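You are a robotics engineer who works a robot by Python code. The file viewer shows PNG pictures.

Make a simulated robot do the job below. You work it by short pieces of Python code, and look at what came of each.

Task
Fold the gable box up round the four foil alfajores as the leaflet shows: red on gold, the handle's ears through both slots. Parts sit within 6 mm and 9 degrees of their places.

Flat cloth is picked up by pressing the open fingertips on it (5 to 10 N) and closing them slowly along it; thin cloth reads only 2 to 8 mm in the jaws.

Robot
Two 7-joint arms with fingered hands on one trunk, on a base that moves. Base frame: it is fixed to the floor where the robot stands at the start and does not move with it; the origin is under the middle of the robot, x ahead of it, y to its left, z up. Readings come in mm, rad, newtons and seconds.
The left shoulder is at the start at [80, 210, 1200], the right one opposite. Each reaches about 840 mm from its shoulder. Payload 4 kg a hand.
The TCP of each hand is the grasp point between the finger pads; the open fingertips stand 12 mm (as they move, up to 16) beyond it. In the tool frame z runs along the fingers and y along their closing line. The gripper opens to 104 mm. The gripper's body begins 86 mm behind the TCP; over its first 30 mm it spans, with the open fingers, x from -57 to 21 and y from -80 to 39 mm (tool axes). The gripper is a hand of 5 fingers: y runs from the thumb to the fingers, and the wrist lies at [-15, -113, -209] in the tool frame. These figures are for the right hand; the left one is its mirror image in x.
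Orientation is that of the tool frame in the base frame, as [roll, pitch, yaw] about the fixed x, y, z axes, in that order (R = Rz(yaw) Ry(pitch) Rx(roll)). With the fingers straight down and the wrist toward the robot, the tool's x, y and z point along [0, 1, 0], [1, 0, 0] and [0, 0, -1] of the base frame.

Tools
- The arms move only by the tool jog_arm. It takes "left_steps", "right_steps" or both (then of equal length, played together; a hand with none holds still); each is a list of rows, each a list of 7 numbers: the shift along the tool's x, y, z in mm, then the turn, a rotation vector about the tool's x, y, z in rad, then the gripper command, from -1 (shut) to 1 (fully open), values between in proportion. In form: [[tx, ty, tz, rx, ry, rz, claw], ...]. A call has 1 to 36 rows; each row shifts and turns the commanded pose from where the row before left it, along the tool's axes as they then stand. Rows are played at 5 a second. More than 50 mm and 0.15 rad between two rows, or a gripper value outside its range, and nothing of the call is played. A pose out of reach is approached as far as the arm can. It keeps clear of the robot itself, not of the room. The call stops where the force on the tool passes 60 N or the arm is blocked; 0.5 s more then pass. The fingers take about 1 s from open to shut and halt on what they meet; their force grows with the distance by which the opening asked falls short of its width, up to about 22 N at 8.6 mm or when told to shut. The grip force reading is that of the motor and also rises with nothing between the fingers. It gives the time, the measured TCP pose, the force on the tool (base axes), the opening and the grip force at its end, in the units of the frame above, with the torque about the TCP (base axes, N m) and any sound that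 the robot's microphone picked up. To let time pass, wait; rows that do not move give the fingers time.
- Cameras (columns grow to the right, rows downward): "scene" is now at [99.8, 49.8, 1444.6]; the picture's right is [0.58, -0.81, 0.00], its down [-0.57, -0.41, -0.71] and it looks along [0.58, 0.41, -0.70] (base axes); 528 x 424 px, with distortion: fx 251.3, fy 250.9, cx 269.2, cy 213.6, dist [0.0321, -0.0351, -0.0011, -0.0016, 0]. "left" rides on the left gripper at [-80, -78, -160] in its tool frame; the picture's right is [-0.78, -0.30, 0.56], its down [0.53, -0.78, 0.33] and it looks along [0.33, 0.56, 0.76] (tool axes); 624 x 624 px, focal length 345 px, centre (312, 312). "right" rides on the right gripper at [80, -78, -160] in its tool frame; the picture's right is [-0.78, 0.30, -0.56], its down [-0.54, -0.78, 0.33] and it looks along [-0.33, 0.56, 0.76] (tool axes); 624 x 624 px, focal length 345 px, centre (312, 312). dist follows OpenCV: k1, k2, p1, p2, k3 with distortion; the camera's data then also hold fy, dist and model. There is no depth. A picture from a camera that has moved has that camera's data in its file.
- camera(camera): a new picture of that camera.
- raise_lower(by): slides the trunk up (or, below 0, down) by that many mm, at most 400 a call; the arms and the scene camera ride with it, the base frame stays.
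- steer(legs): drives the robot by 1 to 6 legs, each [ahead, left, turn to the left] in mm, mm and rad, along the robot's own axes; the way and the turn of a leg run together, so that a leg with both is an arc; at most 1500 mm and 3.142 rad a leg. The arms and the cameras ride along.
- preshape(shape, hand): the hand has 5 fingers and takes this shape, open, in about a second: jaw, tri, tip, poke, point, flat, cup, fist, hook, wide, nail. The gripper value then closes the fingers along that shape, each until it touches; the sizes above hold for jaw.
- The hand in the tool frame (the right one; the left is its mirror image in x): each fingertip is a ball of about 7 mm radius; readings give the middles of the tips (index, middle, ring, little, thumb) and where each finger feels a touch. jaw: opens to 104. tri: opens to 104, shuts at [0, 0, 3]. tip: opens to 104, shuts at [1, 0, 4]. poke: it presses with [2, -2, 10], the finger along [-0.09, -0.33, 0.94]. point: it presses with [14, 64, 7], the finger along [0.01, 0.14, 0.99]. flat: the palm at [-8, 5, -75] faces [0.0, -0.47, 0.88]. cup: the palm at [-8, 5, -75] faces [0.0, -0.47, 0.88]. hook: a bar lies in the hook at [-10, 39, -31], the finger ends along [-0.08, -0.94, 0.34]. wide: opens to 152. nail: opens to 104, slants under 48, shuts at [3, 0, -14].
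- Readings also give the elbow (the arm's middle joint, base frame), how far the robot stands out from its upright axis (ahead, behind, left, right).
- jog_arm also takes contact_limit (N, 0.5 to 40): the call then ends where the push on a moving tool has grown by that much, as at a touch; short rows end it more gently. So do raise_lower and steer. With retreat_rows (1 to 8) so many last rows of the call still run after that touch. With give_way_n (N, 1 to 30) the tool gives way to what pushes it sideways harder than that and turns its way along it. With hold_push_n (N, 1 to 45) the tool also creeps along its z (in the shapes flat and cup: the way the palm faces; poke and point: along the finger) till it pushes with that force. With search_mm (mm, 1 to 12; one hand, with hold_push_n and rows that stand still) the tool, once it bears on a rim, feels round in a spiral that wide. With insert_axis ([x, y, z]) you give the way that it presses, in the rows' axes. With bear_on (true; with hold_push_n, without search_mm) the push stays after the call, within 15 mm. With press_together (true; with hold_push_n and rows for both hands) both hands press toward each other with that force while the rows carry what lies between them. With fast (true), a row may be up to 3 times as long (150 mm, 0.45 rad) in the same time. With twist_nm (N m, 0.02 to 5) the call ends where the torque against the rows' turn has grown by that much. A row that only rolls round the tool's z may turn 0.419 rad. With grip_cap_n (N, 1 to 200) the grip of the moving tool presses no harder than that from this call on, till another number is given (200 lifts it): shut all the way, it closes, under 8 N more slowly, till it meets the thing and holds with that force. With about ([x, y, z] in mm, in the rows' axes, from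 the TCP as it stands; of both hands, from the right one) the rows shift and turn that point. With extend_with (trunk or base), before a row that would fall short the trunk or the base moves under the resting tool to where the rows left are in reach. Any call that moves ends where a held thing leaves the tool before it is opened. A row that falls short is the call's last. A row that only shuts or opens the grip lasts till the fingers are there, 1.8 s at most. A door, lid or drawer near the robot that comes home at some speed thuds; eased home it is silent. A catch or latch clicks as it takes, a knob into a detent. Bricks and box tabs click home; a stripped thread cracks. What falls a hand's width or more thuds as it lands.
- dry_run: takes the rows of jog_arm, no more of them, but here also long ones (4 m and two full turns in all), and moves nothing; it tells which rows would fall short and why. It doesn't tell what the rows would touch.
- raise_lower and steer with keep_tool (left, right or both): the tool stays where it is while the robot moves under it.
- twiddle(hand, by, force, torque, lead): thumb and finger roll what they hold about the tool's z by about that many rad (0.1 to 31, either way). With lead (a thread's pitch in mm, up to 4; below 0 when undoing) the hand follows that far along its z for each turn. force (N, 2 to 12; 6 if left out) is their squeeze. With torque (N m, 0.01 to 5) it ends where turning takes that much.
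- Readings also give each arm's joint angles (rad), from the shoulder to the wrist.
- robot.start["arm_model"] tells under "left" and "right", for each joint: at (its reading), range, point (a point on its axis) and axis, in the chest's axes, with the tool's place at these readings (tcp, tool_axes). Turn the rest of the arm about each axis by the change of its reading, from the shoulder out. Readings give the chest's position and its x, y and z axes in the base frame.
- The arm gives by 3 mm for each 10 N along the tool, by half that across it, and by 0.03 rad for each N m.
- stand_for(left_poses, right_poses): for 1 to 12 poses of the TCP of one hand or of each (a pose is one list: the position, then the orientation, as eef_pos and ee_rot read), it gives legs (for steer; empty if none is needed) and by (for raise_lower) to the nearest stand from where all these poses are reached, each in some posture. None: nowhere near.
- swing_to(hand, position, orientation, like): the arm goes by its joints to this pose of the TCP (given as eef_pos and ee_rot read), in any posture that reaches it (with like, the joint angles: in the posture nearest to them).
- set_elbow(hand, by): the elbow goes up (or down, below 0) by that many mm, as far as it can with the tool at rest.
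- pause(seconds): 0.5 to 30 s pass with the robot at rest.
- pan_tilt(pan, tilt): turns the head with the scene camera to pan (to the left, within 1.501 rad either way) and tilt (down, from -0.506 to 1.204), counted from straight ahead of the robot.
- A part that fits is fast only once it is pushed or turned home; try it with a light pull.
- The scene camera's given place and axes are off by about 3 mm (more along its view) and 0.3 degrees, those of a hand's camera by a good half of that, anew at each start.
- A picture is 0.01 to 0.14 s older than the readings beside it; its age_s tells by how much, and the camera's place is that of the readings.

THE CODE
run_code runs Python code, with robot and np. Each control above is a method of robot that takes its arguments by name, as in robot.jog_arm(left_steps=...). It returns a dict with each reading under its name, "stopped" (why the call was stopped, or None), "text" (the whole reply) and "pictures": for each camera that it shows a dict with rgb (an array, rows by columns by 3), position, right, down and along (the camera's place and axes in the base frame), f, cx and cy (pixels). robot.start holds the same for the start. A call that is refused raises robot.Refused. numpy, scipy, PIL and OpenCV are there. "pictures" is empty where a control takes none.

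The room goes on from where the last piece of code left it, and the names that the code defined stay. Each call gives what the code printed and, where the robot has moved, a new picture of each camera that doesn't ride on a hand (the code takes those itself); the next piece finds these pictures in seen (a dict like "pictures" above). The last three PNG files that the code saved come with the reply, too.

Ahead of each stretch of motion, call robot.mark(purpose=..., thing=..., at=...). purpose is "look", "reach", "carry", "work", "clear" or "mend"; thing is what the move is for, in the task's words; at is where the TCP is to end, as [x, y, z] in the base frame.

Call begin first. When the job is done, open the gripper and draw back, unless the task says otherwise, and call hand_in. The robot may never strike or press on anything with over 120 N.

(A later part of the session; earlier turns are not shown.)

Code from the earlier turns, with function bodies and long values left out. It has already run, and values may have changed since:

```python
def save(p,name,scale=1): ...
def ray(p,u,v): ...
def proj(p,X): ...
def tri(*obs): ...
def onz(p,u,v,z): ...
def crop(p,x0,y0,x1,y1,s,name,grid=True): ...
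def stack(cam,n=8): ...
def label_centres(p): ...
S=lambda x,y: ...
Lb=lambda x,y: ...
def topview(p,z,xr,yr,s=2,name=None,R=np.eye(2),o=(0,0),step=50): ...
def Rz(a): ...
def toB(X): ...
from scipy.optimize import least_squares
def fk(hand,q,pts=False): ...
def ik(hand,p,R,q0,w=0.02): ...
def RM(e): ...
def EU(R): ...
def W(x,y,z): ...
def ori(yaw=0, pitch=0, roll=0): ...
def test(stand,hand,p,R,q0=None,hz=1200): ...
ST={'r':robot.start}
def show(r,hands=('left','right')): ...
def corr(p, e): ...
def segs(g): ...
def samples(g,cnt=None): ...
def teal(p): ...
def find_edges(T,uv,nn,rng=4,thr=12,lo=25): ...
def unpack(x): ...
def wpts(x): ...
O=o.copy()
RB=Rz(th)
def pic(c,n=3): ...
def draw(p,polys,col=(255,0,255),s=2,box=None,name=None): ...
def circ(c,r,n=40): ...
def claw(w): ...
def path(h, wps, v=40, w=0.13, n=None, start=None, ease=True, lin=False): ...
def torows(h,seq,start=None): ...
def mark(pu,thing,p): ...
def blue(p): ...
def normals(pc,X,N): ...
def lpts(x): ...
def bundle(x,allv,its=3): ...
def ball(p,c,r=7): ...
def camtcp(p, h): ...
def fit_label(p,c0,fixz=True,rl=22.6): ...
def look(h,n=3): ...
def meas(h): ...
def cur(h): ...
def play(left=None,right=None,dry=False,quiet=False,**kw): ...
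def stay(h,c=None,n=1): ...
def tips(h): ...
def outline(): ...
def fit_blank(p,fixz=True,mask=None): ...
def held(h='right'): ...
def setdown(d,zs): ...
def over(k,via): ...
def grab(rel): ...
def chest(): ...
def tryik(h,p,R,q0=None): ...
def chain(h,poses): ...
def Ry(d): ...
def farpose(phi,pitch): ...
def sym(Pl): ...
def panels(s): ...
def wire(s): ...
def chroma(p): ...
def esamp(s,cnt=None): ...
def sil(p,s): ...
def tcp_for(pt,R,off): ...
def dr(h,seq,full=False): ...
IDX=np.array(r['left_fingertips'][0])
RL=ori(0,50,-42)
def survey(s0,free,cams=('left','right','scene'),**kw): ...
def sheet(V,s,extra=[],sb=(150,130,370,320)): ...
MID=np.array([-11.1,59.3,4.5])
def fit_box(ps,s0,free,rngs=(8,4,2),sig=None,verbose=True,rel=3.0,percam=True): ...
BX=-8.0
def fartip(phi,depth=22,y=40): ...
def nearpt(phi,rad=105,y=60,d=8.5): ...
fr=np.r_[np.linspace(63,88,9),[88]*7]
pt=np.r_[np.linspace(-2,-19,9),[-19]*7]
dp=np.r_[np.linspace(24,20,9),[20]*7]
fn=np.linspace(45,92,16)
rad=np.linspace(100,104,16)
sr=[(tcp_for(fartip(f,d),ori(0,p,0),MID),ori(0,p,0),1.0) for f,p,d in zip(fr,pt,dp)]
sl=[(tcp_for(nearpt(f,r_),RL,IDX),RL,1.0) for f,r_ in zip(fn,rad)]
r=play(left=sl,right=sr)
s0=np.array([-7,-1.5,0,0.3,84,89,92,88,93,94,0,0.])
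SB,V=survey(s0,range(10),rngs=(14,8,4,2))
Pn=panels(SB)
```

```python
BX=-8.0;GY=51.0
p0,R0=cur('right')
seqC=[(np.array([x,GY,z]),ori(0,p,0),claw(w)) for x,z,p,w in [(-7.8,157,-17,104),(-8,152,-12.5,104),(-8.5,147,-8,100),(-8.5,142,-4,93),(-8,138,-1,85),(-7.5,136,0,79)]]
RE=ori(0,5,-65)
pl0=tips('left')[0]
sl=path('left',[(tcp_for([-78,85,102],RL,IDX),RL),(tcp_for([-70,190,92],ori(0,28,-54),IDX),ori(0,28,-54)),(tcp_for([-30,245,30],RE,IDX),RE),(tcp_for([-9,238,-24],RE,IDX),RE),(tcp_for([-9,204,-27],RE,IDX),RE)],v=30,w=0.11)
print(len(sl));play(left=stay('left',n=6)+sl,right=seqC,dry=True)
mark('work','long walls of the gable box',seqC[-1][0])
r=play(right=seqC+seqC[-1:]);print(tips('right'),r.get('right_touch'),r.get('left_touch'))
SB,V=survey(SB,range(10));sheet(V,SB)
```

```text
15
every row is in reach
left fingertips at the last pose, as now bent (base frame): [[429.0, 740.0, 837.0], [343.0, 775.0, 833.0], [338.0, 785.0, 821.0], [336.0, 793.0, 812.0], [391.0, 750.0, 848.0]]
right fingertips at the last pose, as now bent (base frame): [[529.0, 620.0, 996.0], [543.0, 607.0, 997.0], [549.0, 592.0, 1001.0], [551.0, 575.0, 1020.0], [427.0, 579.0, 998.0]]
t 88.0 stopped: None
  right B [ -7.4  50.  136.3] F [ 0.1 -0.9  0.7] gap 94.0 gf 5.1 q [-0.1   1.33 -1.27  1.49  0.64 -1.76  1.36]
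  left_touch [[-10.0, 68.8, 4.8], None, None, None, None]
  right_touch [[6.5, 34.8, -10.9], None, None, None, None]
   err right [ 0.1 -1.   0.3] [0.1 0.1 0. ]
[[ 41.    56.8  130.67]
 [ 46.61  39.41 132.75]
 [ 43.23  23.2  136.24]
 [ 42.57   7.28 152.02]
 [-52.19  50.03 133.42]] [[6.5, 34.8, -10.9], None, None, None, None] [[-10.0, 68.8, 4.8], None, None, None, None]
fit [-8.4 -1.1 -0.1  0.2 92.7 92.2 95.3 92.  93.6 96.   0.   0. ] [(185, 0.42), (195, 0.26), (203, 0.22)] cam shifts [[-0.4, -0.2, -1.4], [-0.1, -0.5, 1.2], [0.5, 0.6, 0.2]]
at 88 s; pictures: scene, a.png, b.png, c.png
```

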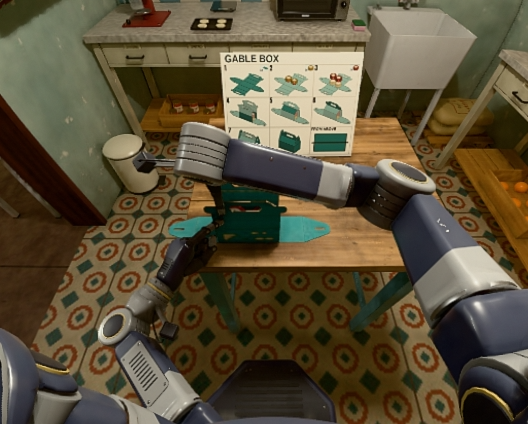

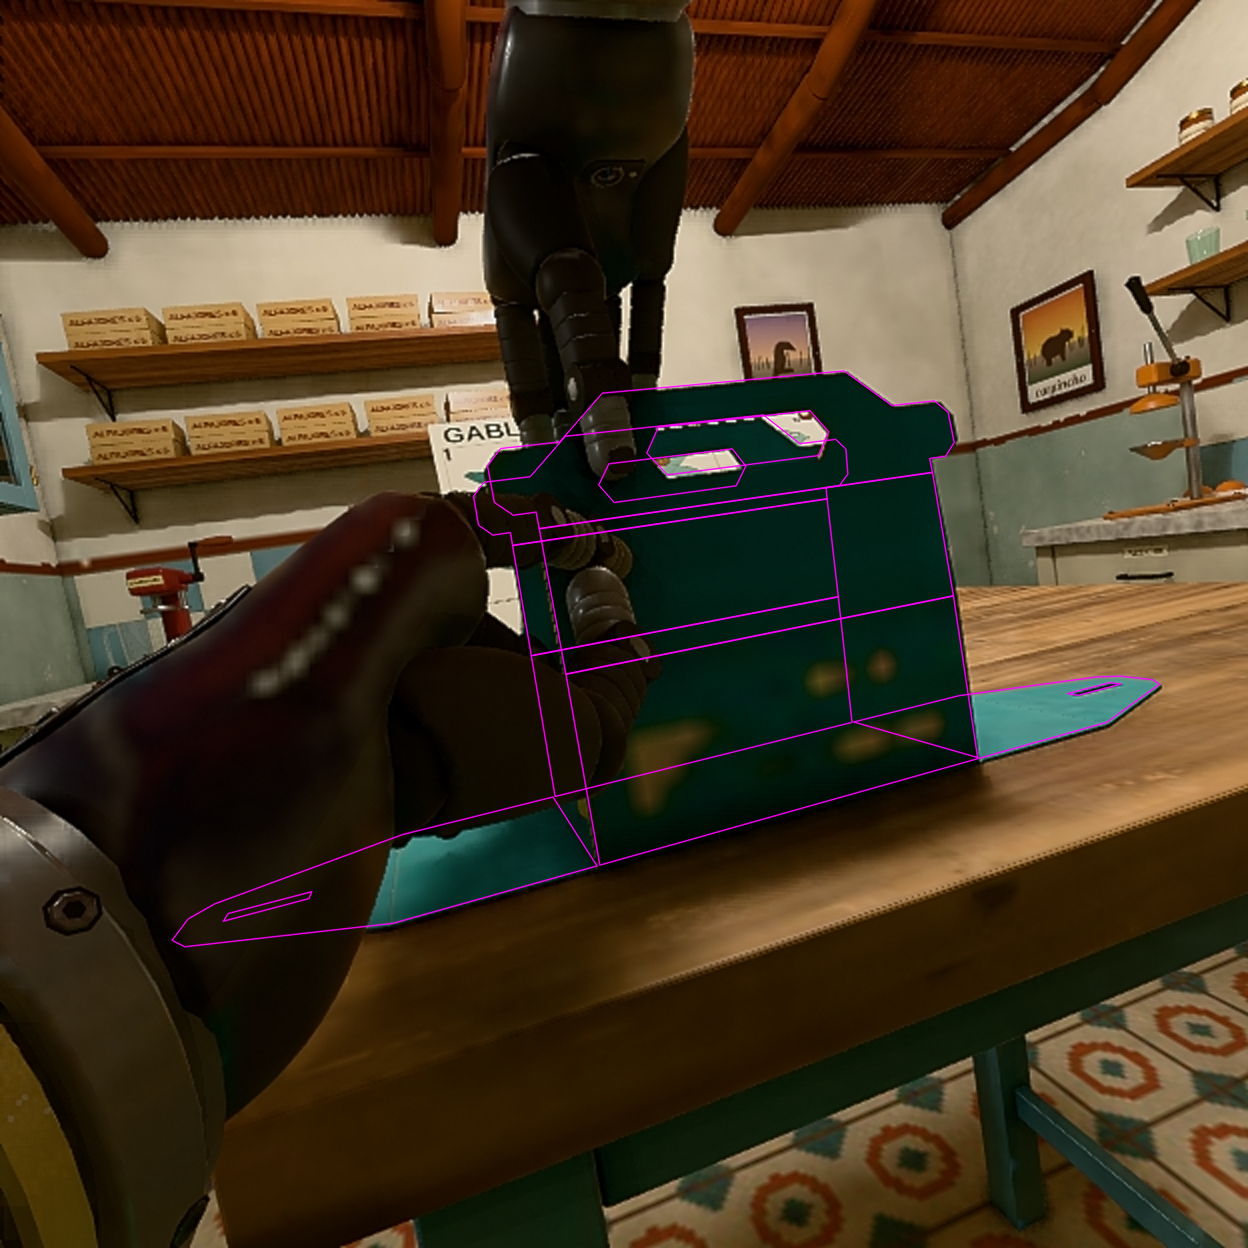

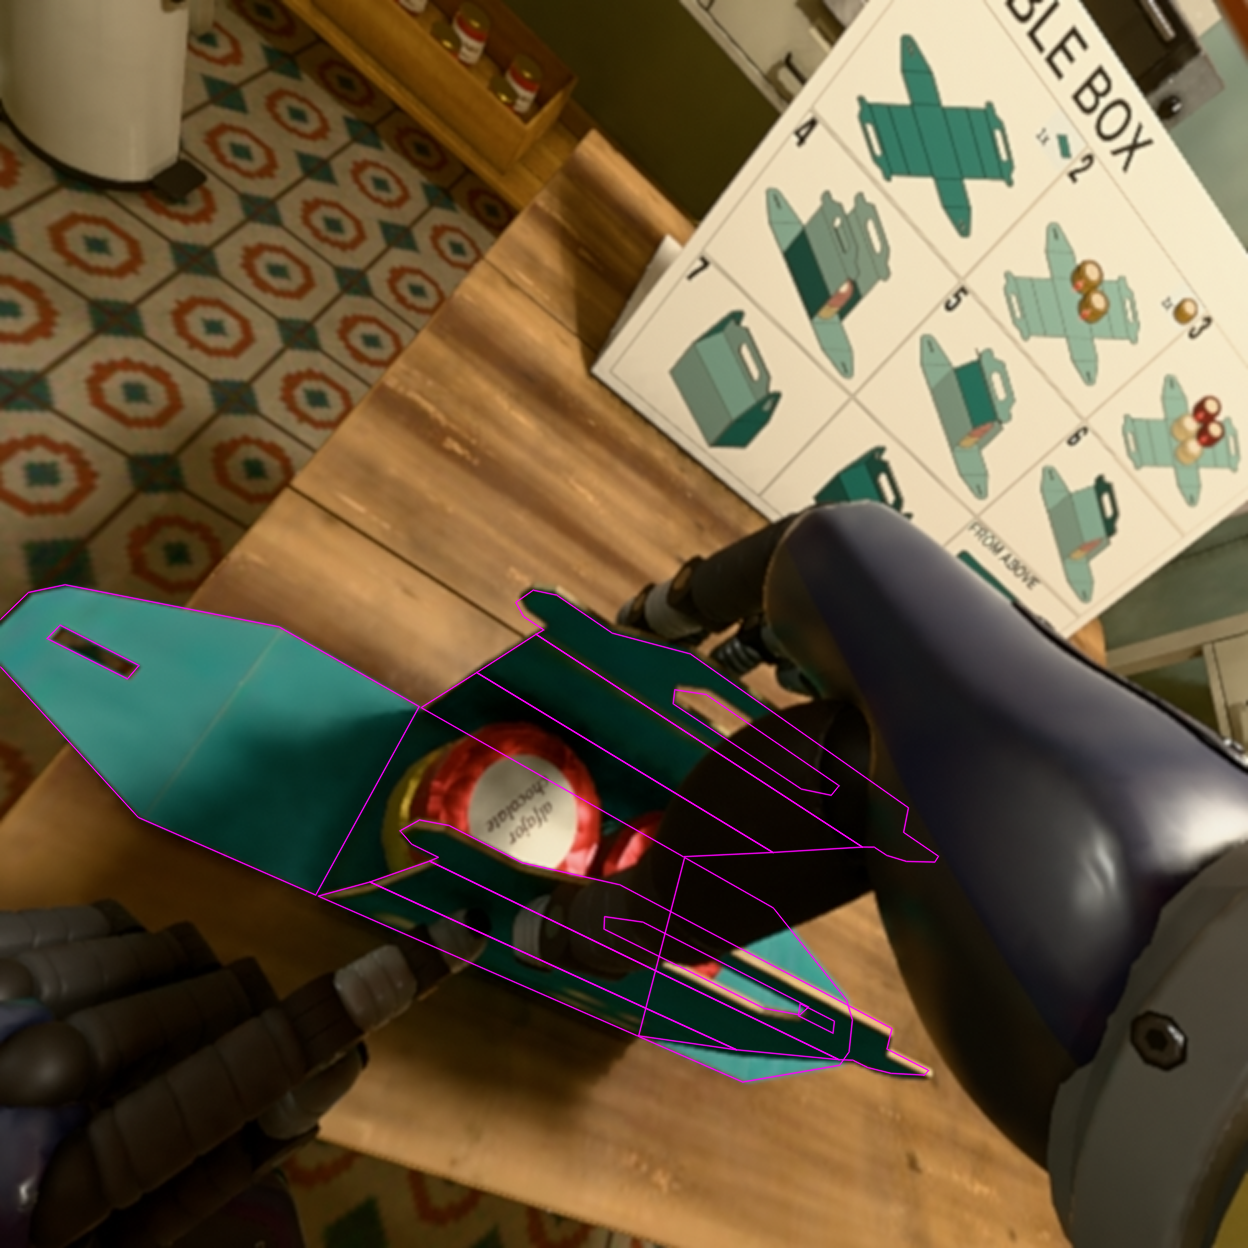

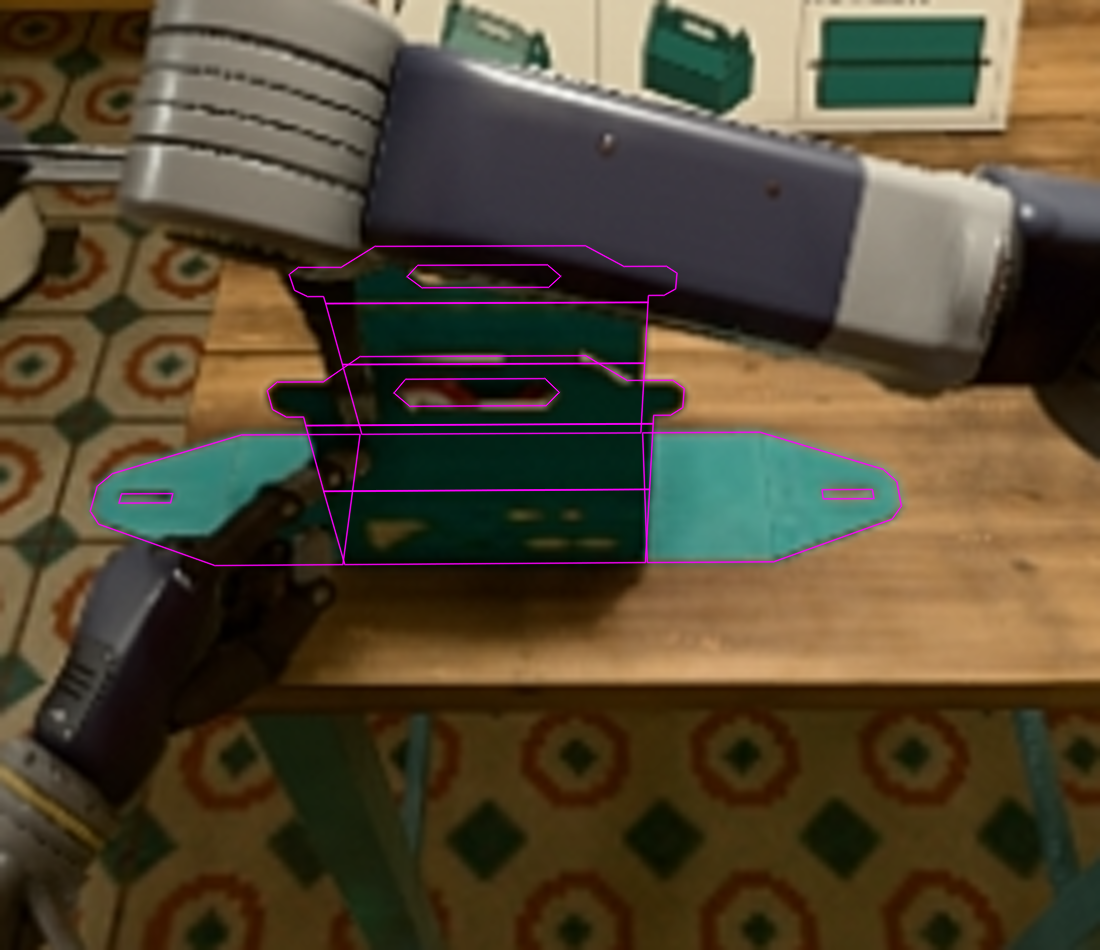

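```python
p0,R0=cur('right')
sr=stay('right',n=2)+[(np.array([BX,GY,z]),ori(),claw(78)) for z in np.linspace(134,122,7)]
mark('work','roof panels of the gable box',[BX,GY,122])
r=play(left=sl,right=sr,grip_cap_n=10);print(r['right_fingertips'],r.get('right_touch'),r.get('left_touch'),tips('left')[[0,4]])
SB,V=survey(SB,range(10),rngs=(14,8,4,2));sheet(V,SB)
```

```text
t 91.5 stopped: None
  left B [-73.9 207.3 -45.6] F [-0.9  0.2  0.5] gap 96.0 gf 0.0 q [ 1.1   0.16 -0.29  1.28  1.32 -1.63 -0.5 ]
  right B [ -7.8  52.1 121.7] F [ 0.  -0.5  0.9] gap 55.8 gf 0.1 q [-0.1   1.3  -1.29  1.49  0.61 -1.74  1.37]
  right_touch [None, None, [-26.8, 28.1, 1.0], None, [0.5, -25.5, 4.5]]
   err left [ 0.2 -0.8  0.6] [-0.2  0.   0.1]
   err right [ 0.2  1.1 -0.3] [0.1 0.1 0. ]
[[4.1, 37.3, 4.6], [-11.1, 36.0, 3.2], [-27.5, 34.2, 0.0], [-42.4, 33.6, -12.1], [-0.4, -34.0, 4.1]] [None, None, [-26.8, 28.1, 1.0], None, [0.5, -25.5, 4.5]] None [[-12.24 202.08 -27.4 ]
 [-45.52 224.46 -15.9 ]]
fit [ -7.7   0.7  -0.1   0.1  97.1  97.7 101.2  97.3  98.4  98.2   0.    0. ] [(201, 0.49), (204, 0.41), (210, 0.19)] cam shifts [[-0.1, 0.9, -0.2], [0.2, -0.7, 0.1], [-0.1, -0.1, 0.3]]
at 91 s; pictures: scene, a.png, b.png, c.png
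```

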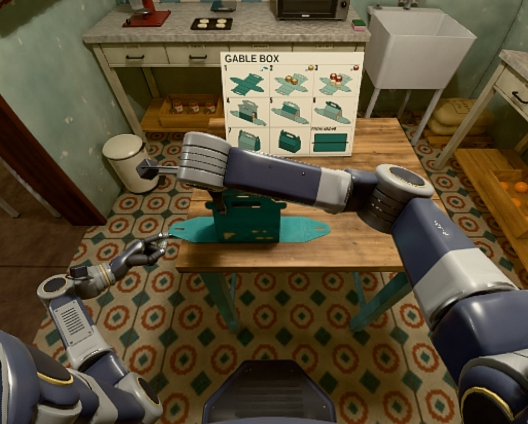

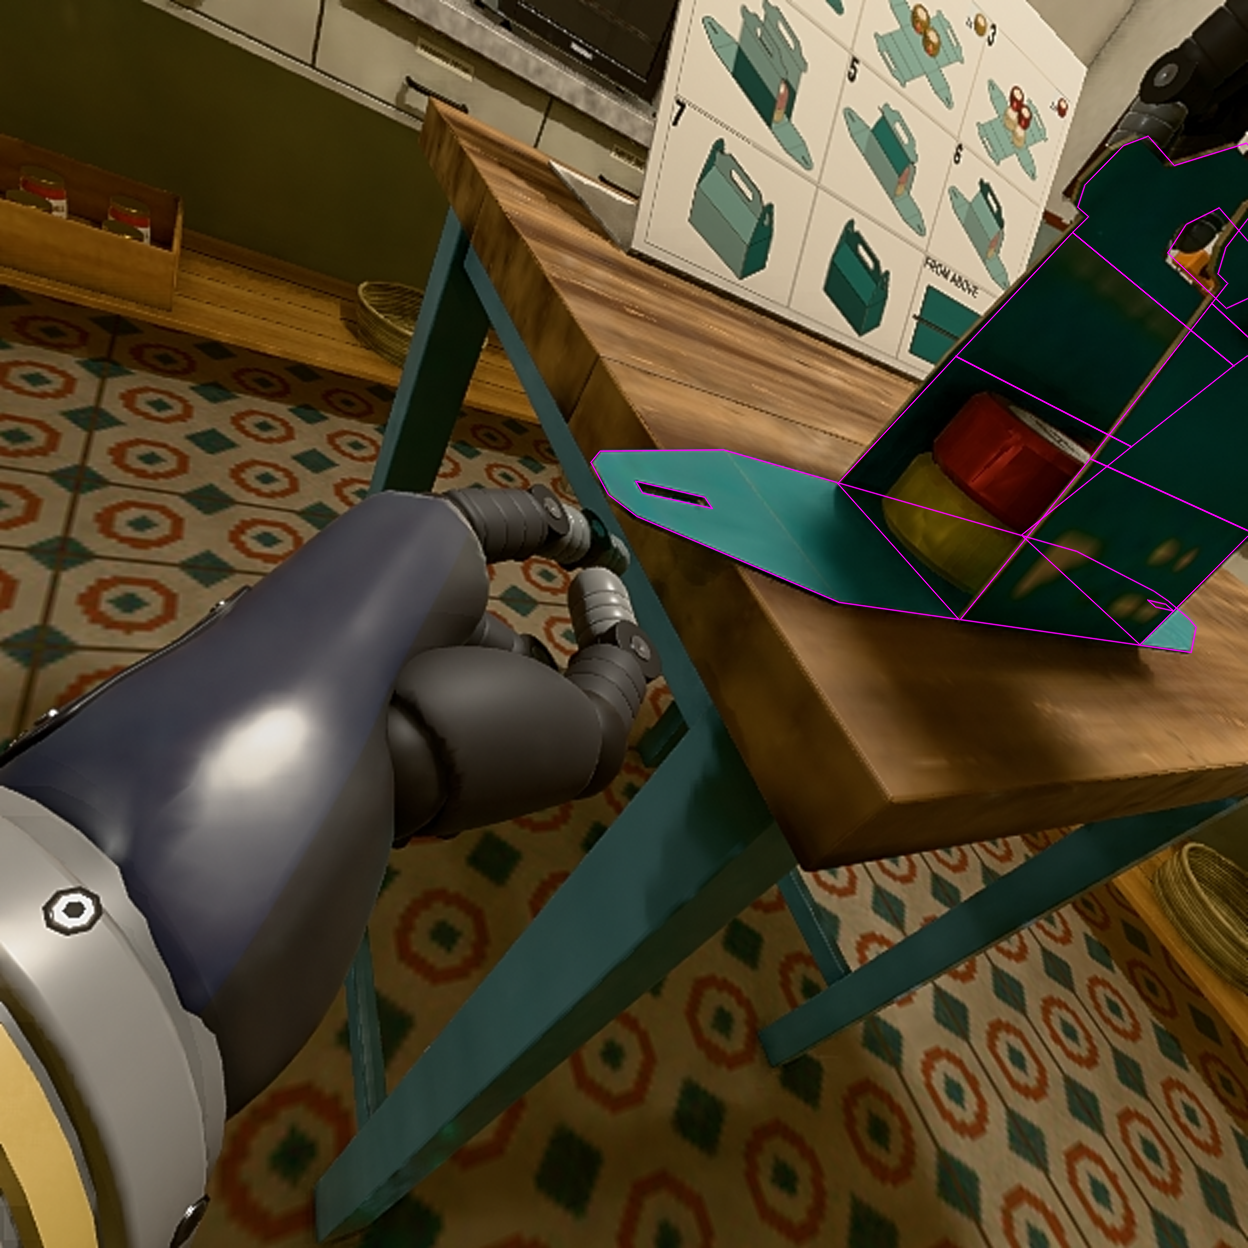

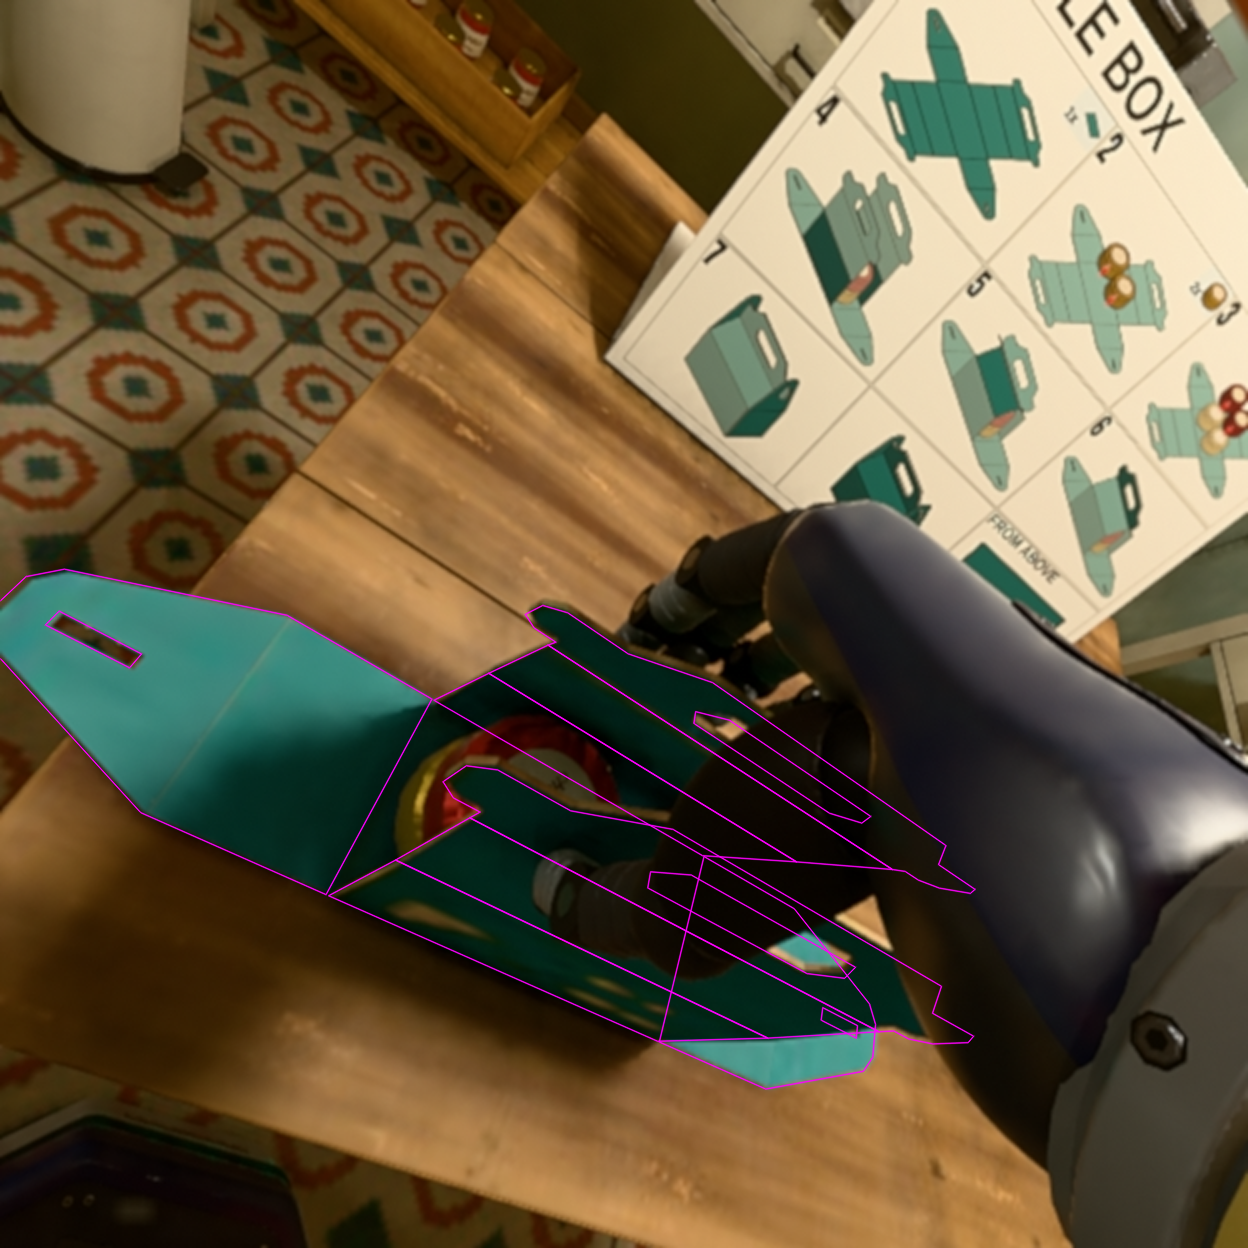

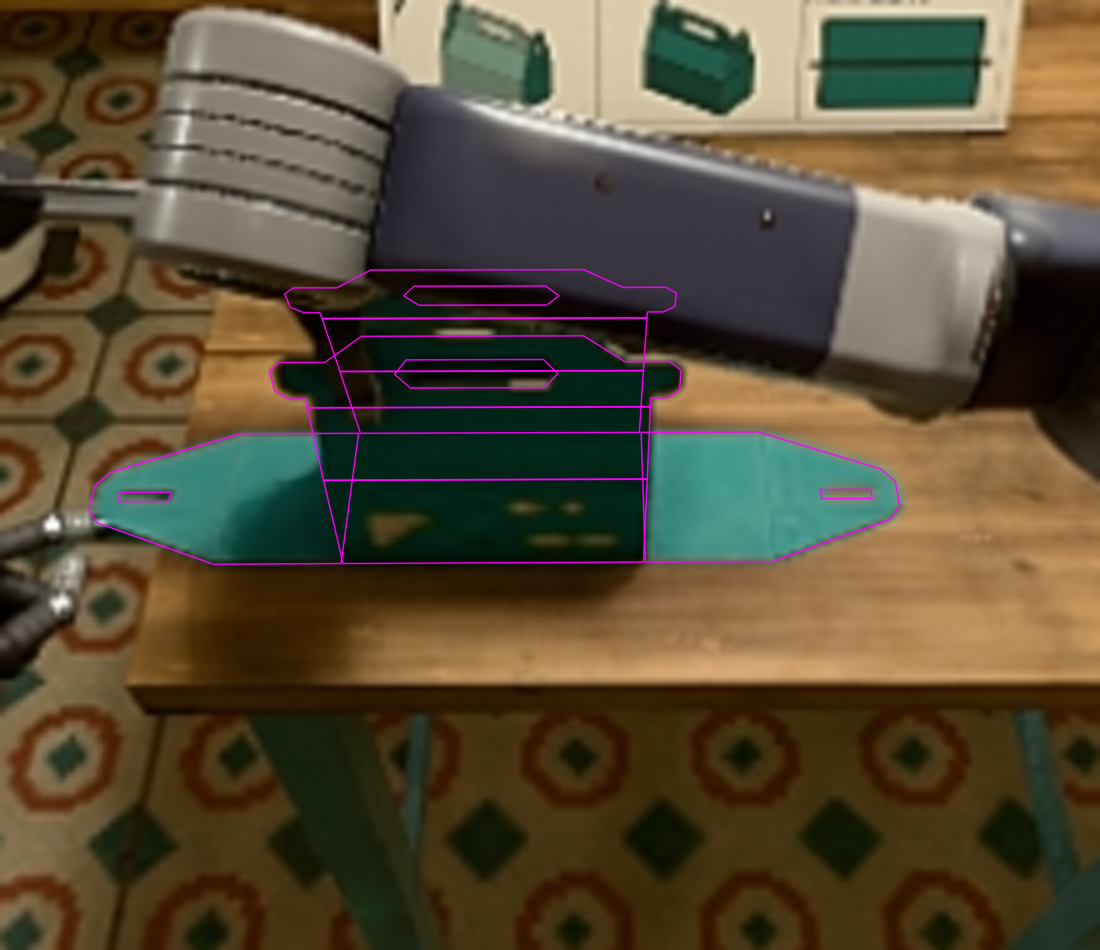

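```python
mark('work','roof panels of the gable box',[BX,GY,113])
sr=[(np.array([BX,GY,z]),ori(),claw(w)) for z,w in [(120,53),(118,48),(116.5,43),(115,38),(114,33),(113,30),(113,30)]]
r=play(right=sr,grip_cap_n=5);print(r['right_fingertips'],r.get('right_touch'))
g=r['right_finger_gap'];al=np.degrees(np.arcsin(np.clip((34.5-g/2)/49,-1,1)))
s0=SB.copy();s0[[5,8]]=90+al;s0[[6,9]]=90+min(al,np.degrees(np.arcsin(max(g/2-1,0)/43)))
SB,V=survey(s0,range(10),rngs=(12,8,4,2),rel=8);sheet(V,SB)
```

```text
t 93.5 stopped: None
  right B [ -8.8  52.7 113.4] F [ 0.4 -0.   2.7] gap 34.7 gf 5.2 q [-0.09  1.28 -1.3   1.49  0.6  -1.72  1.38]
  right_touch [[6.5, 19.4, 5.0], [-11.1, 20.3, 5.8], None, None, [-0.3, -13.9, 5.3]]
   err right [-0.8  1.7  0.4] [0.1 0.1 0. ]
[[5.8, 25.3, 4.0], [-11.2, 26.0, 2.8], [-26.5, 30.2, -0.3], [-43.1, 23.8, -12.3], [-0.4, -18.4, 2.0]] [[6.5, 19.4, 5.0], [-11.1, 20.3, 5.8], None, None, [-0.3, -13.9, 5.3]]
fit [ -8.3  -0.3  -0.    0.2  96.7 109.8 111.1  98.7 114.1 109.4   0.    0. ] [(194, 0.47), (211, 0.27), (216, 0.22)] cam shifts [[0.3, 1.2, -1.1], [-0.9, -0.8, 1.3], [0.6, -0.5, 0.3]]
at 93 s; pictures: scene, a.png, b.png, c.png
```

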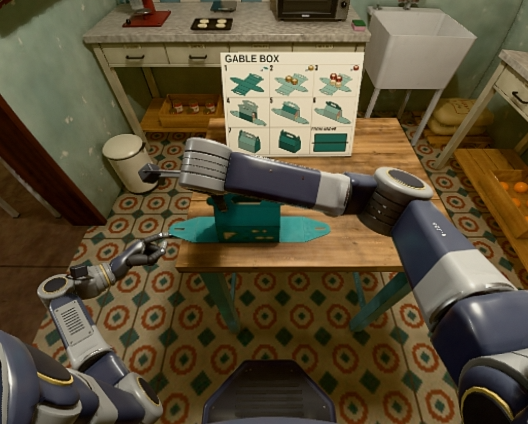

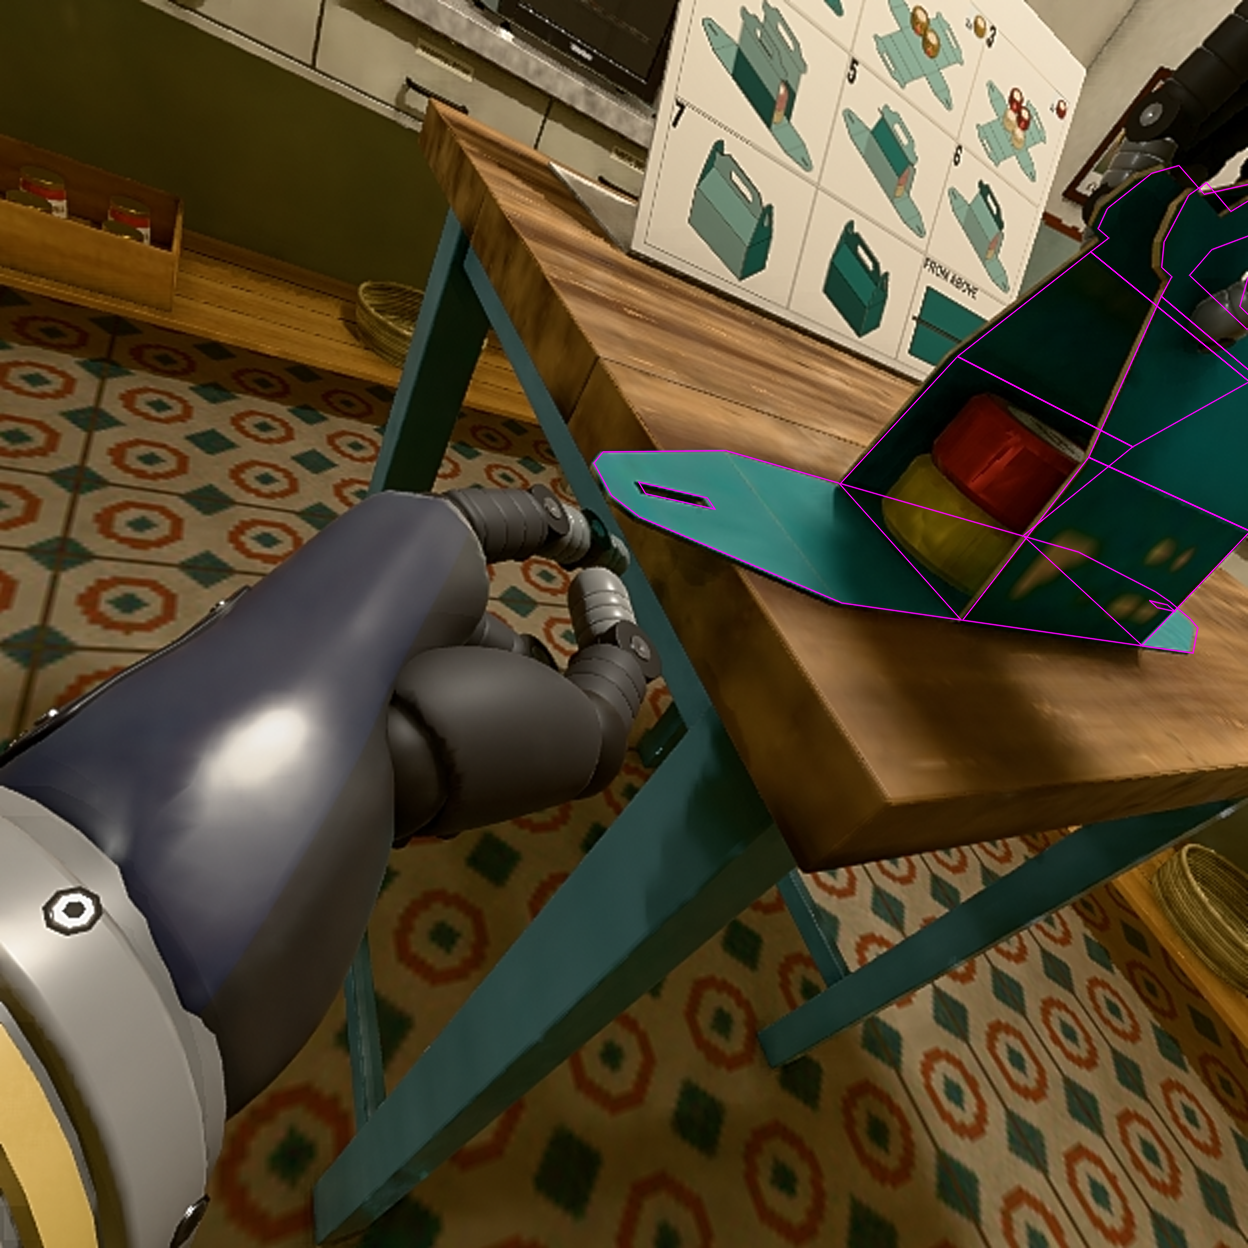

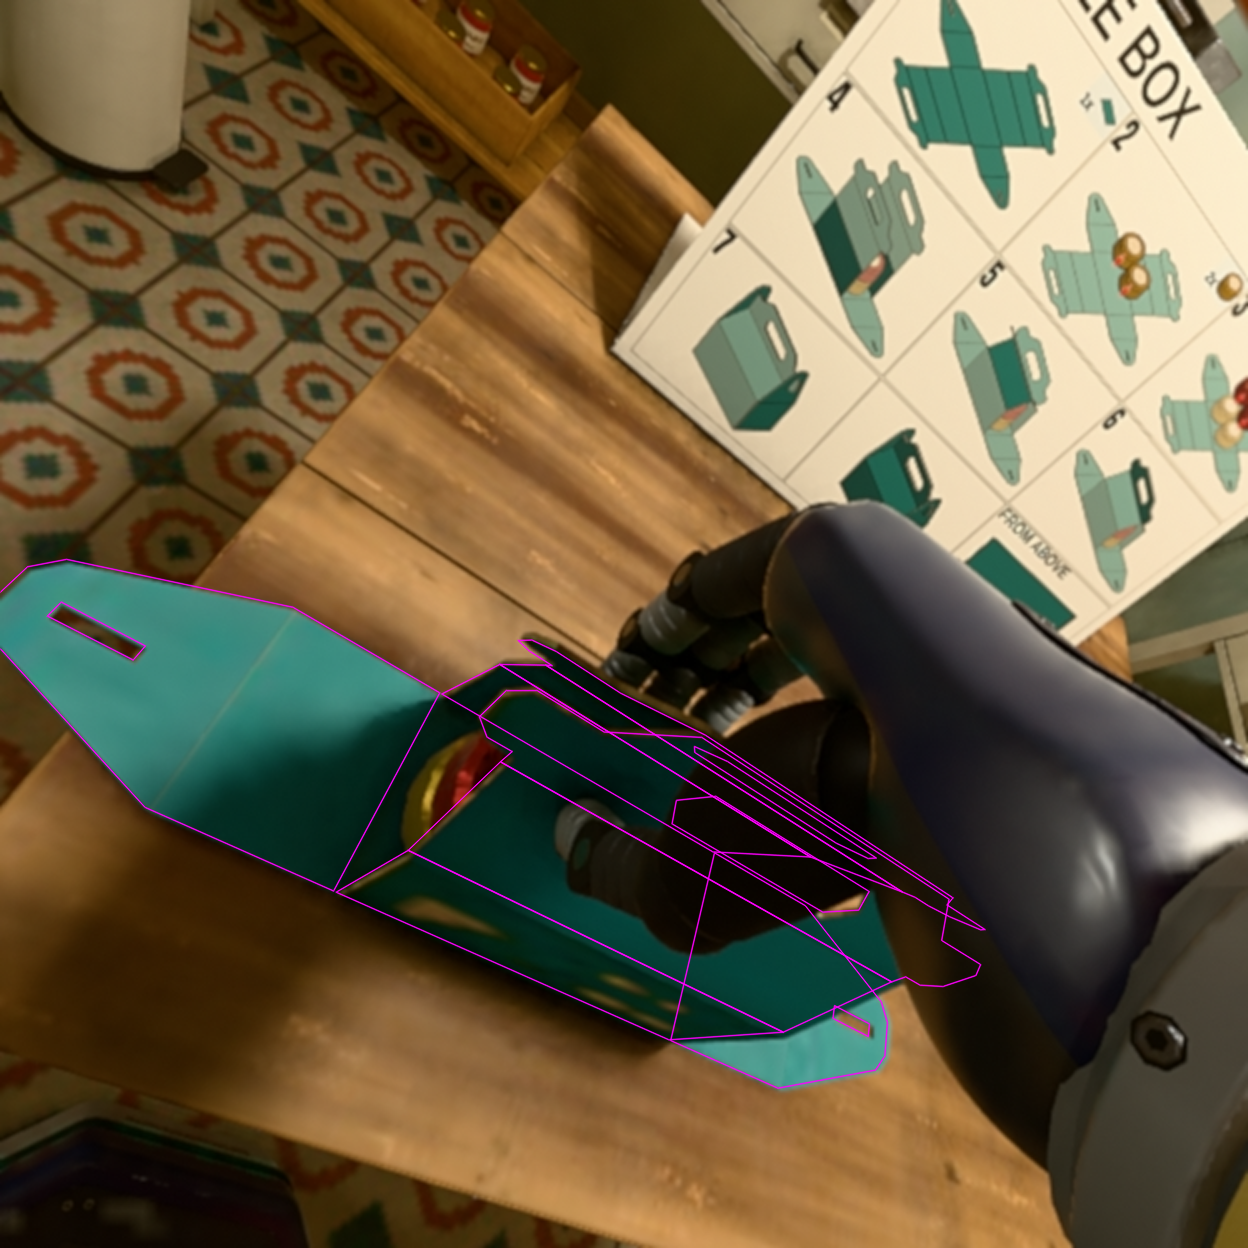

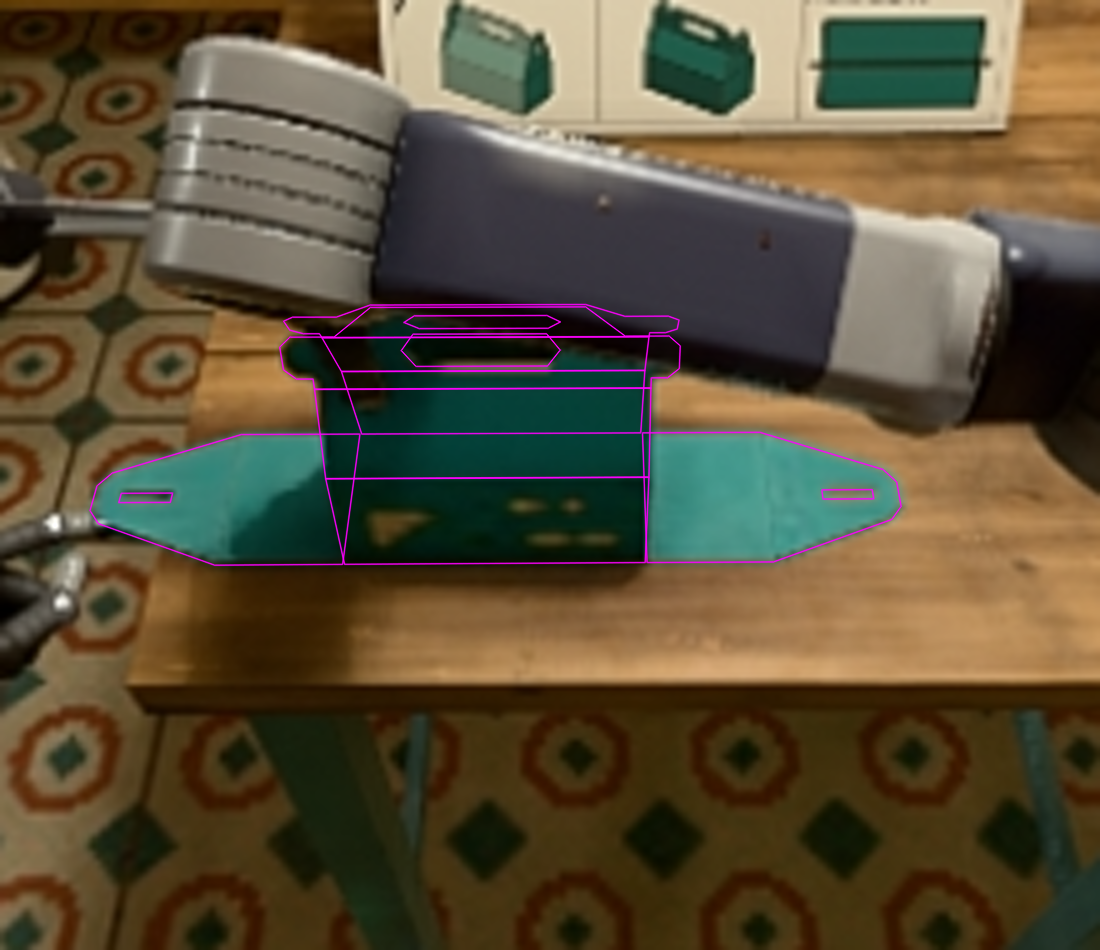

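```python
mark('work','handles of the gable box',[BX,GY,106])
sr=[(np.array([BX,GY,z]),ori(),claw(w)) for z,w in [(112.5,26),(112,21),(111,16),(110,11),(108.5,6),(107,2),(106,0),(106,0)]]
r=play(right=sr,grip_cap_n=7);print(r['right_fingertips'],r.get('right_touch'))
T=r['right_fingertips'];g=T[0][1]-T[4][1]-15;al=np.degrees(np.arcsin(np.clip((35-g/2)/49,-1,1)))
s0=SB.copy();s0[[4,7]]=97;s0[[5,8]]=90+al;s0[[6,9]]=90+min(al,np.degrees(np.arcsin(max(g/2-1,0)/43)));print(s0)
SB,V=survey(s0,range(10),rngs=(10,6,4,2),rel=8);sheet(V,SB)
```

```text
t 95.2 stopped: None
  right B [ -7.1  53.  110.9] F [0.3 0.1 7.3] gap 28.4 gf 7.2 q [-0.09  1.27 -1.3   1.5   0.59 -1.71  1.38]
  right_touch [[5.8, 15.9, 5.2], [-10.5, 17.2, 5.8], None, None, [0.0, -9.8, 3.6]]
   err right [0.9 2.  4.9] [ 0.1 -0.2  0. ]
[[5.8, 20.0, 2.6], [-10.0, 21.3, 2.9], [-27.6, 25.9, 0.1], [-42.0, 20.7, -12.0], [0.4, -15.1, 2.4]] [[5.8, 15.9, 5.2], [-10.5, 17.2, 5.8], None, None, [0.0, -9.8, 3.6]]
[ -8.34  -0.29  -0.     0.19  97.   120.61 102.15  97.   120.61 102.15   0.     0.  ]
fit [ -7.9  -0.4  -0.1   0.2  96.6 117.  119.2  98.1 122.6 102.5   0.    0. ] [(201, 0.5), (203, 0.34), (223, 0.21)] cam shifts [[0.1, 1.3, -1.2], [-0.2, -1.1, 0.6], [0.2, -0.2, 0.1]]
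at 95 s; pictures: scene, a.png, b.png, c.png
```

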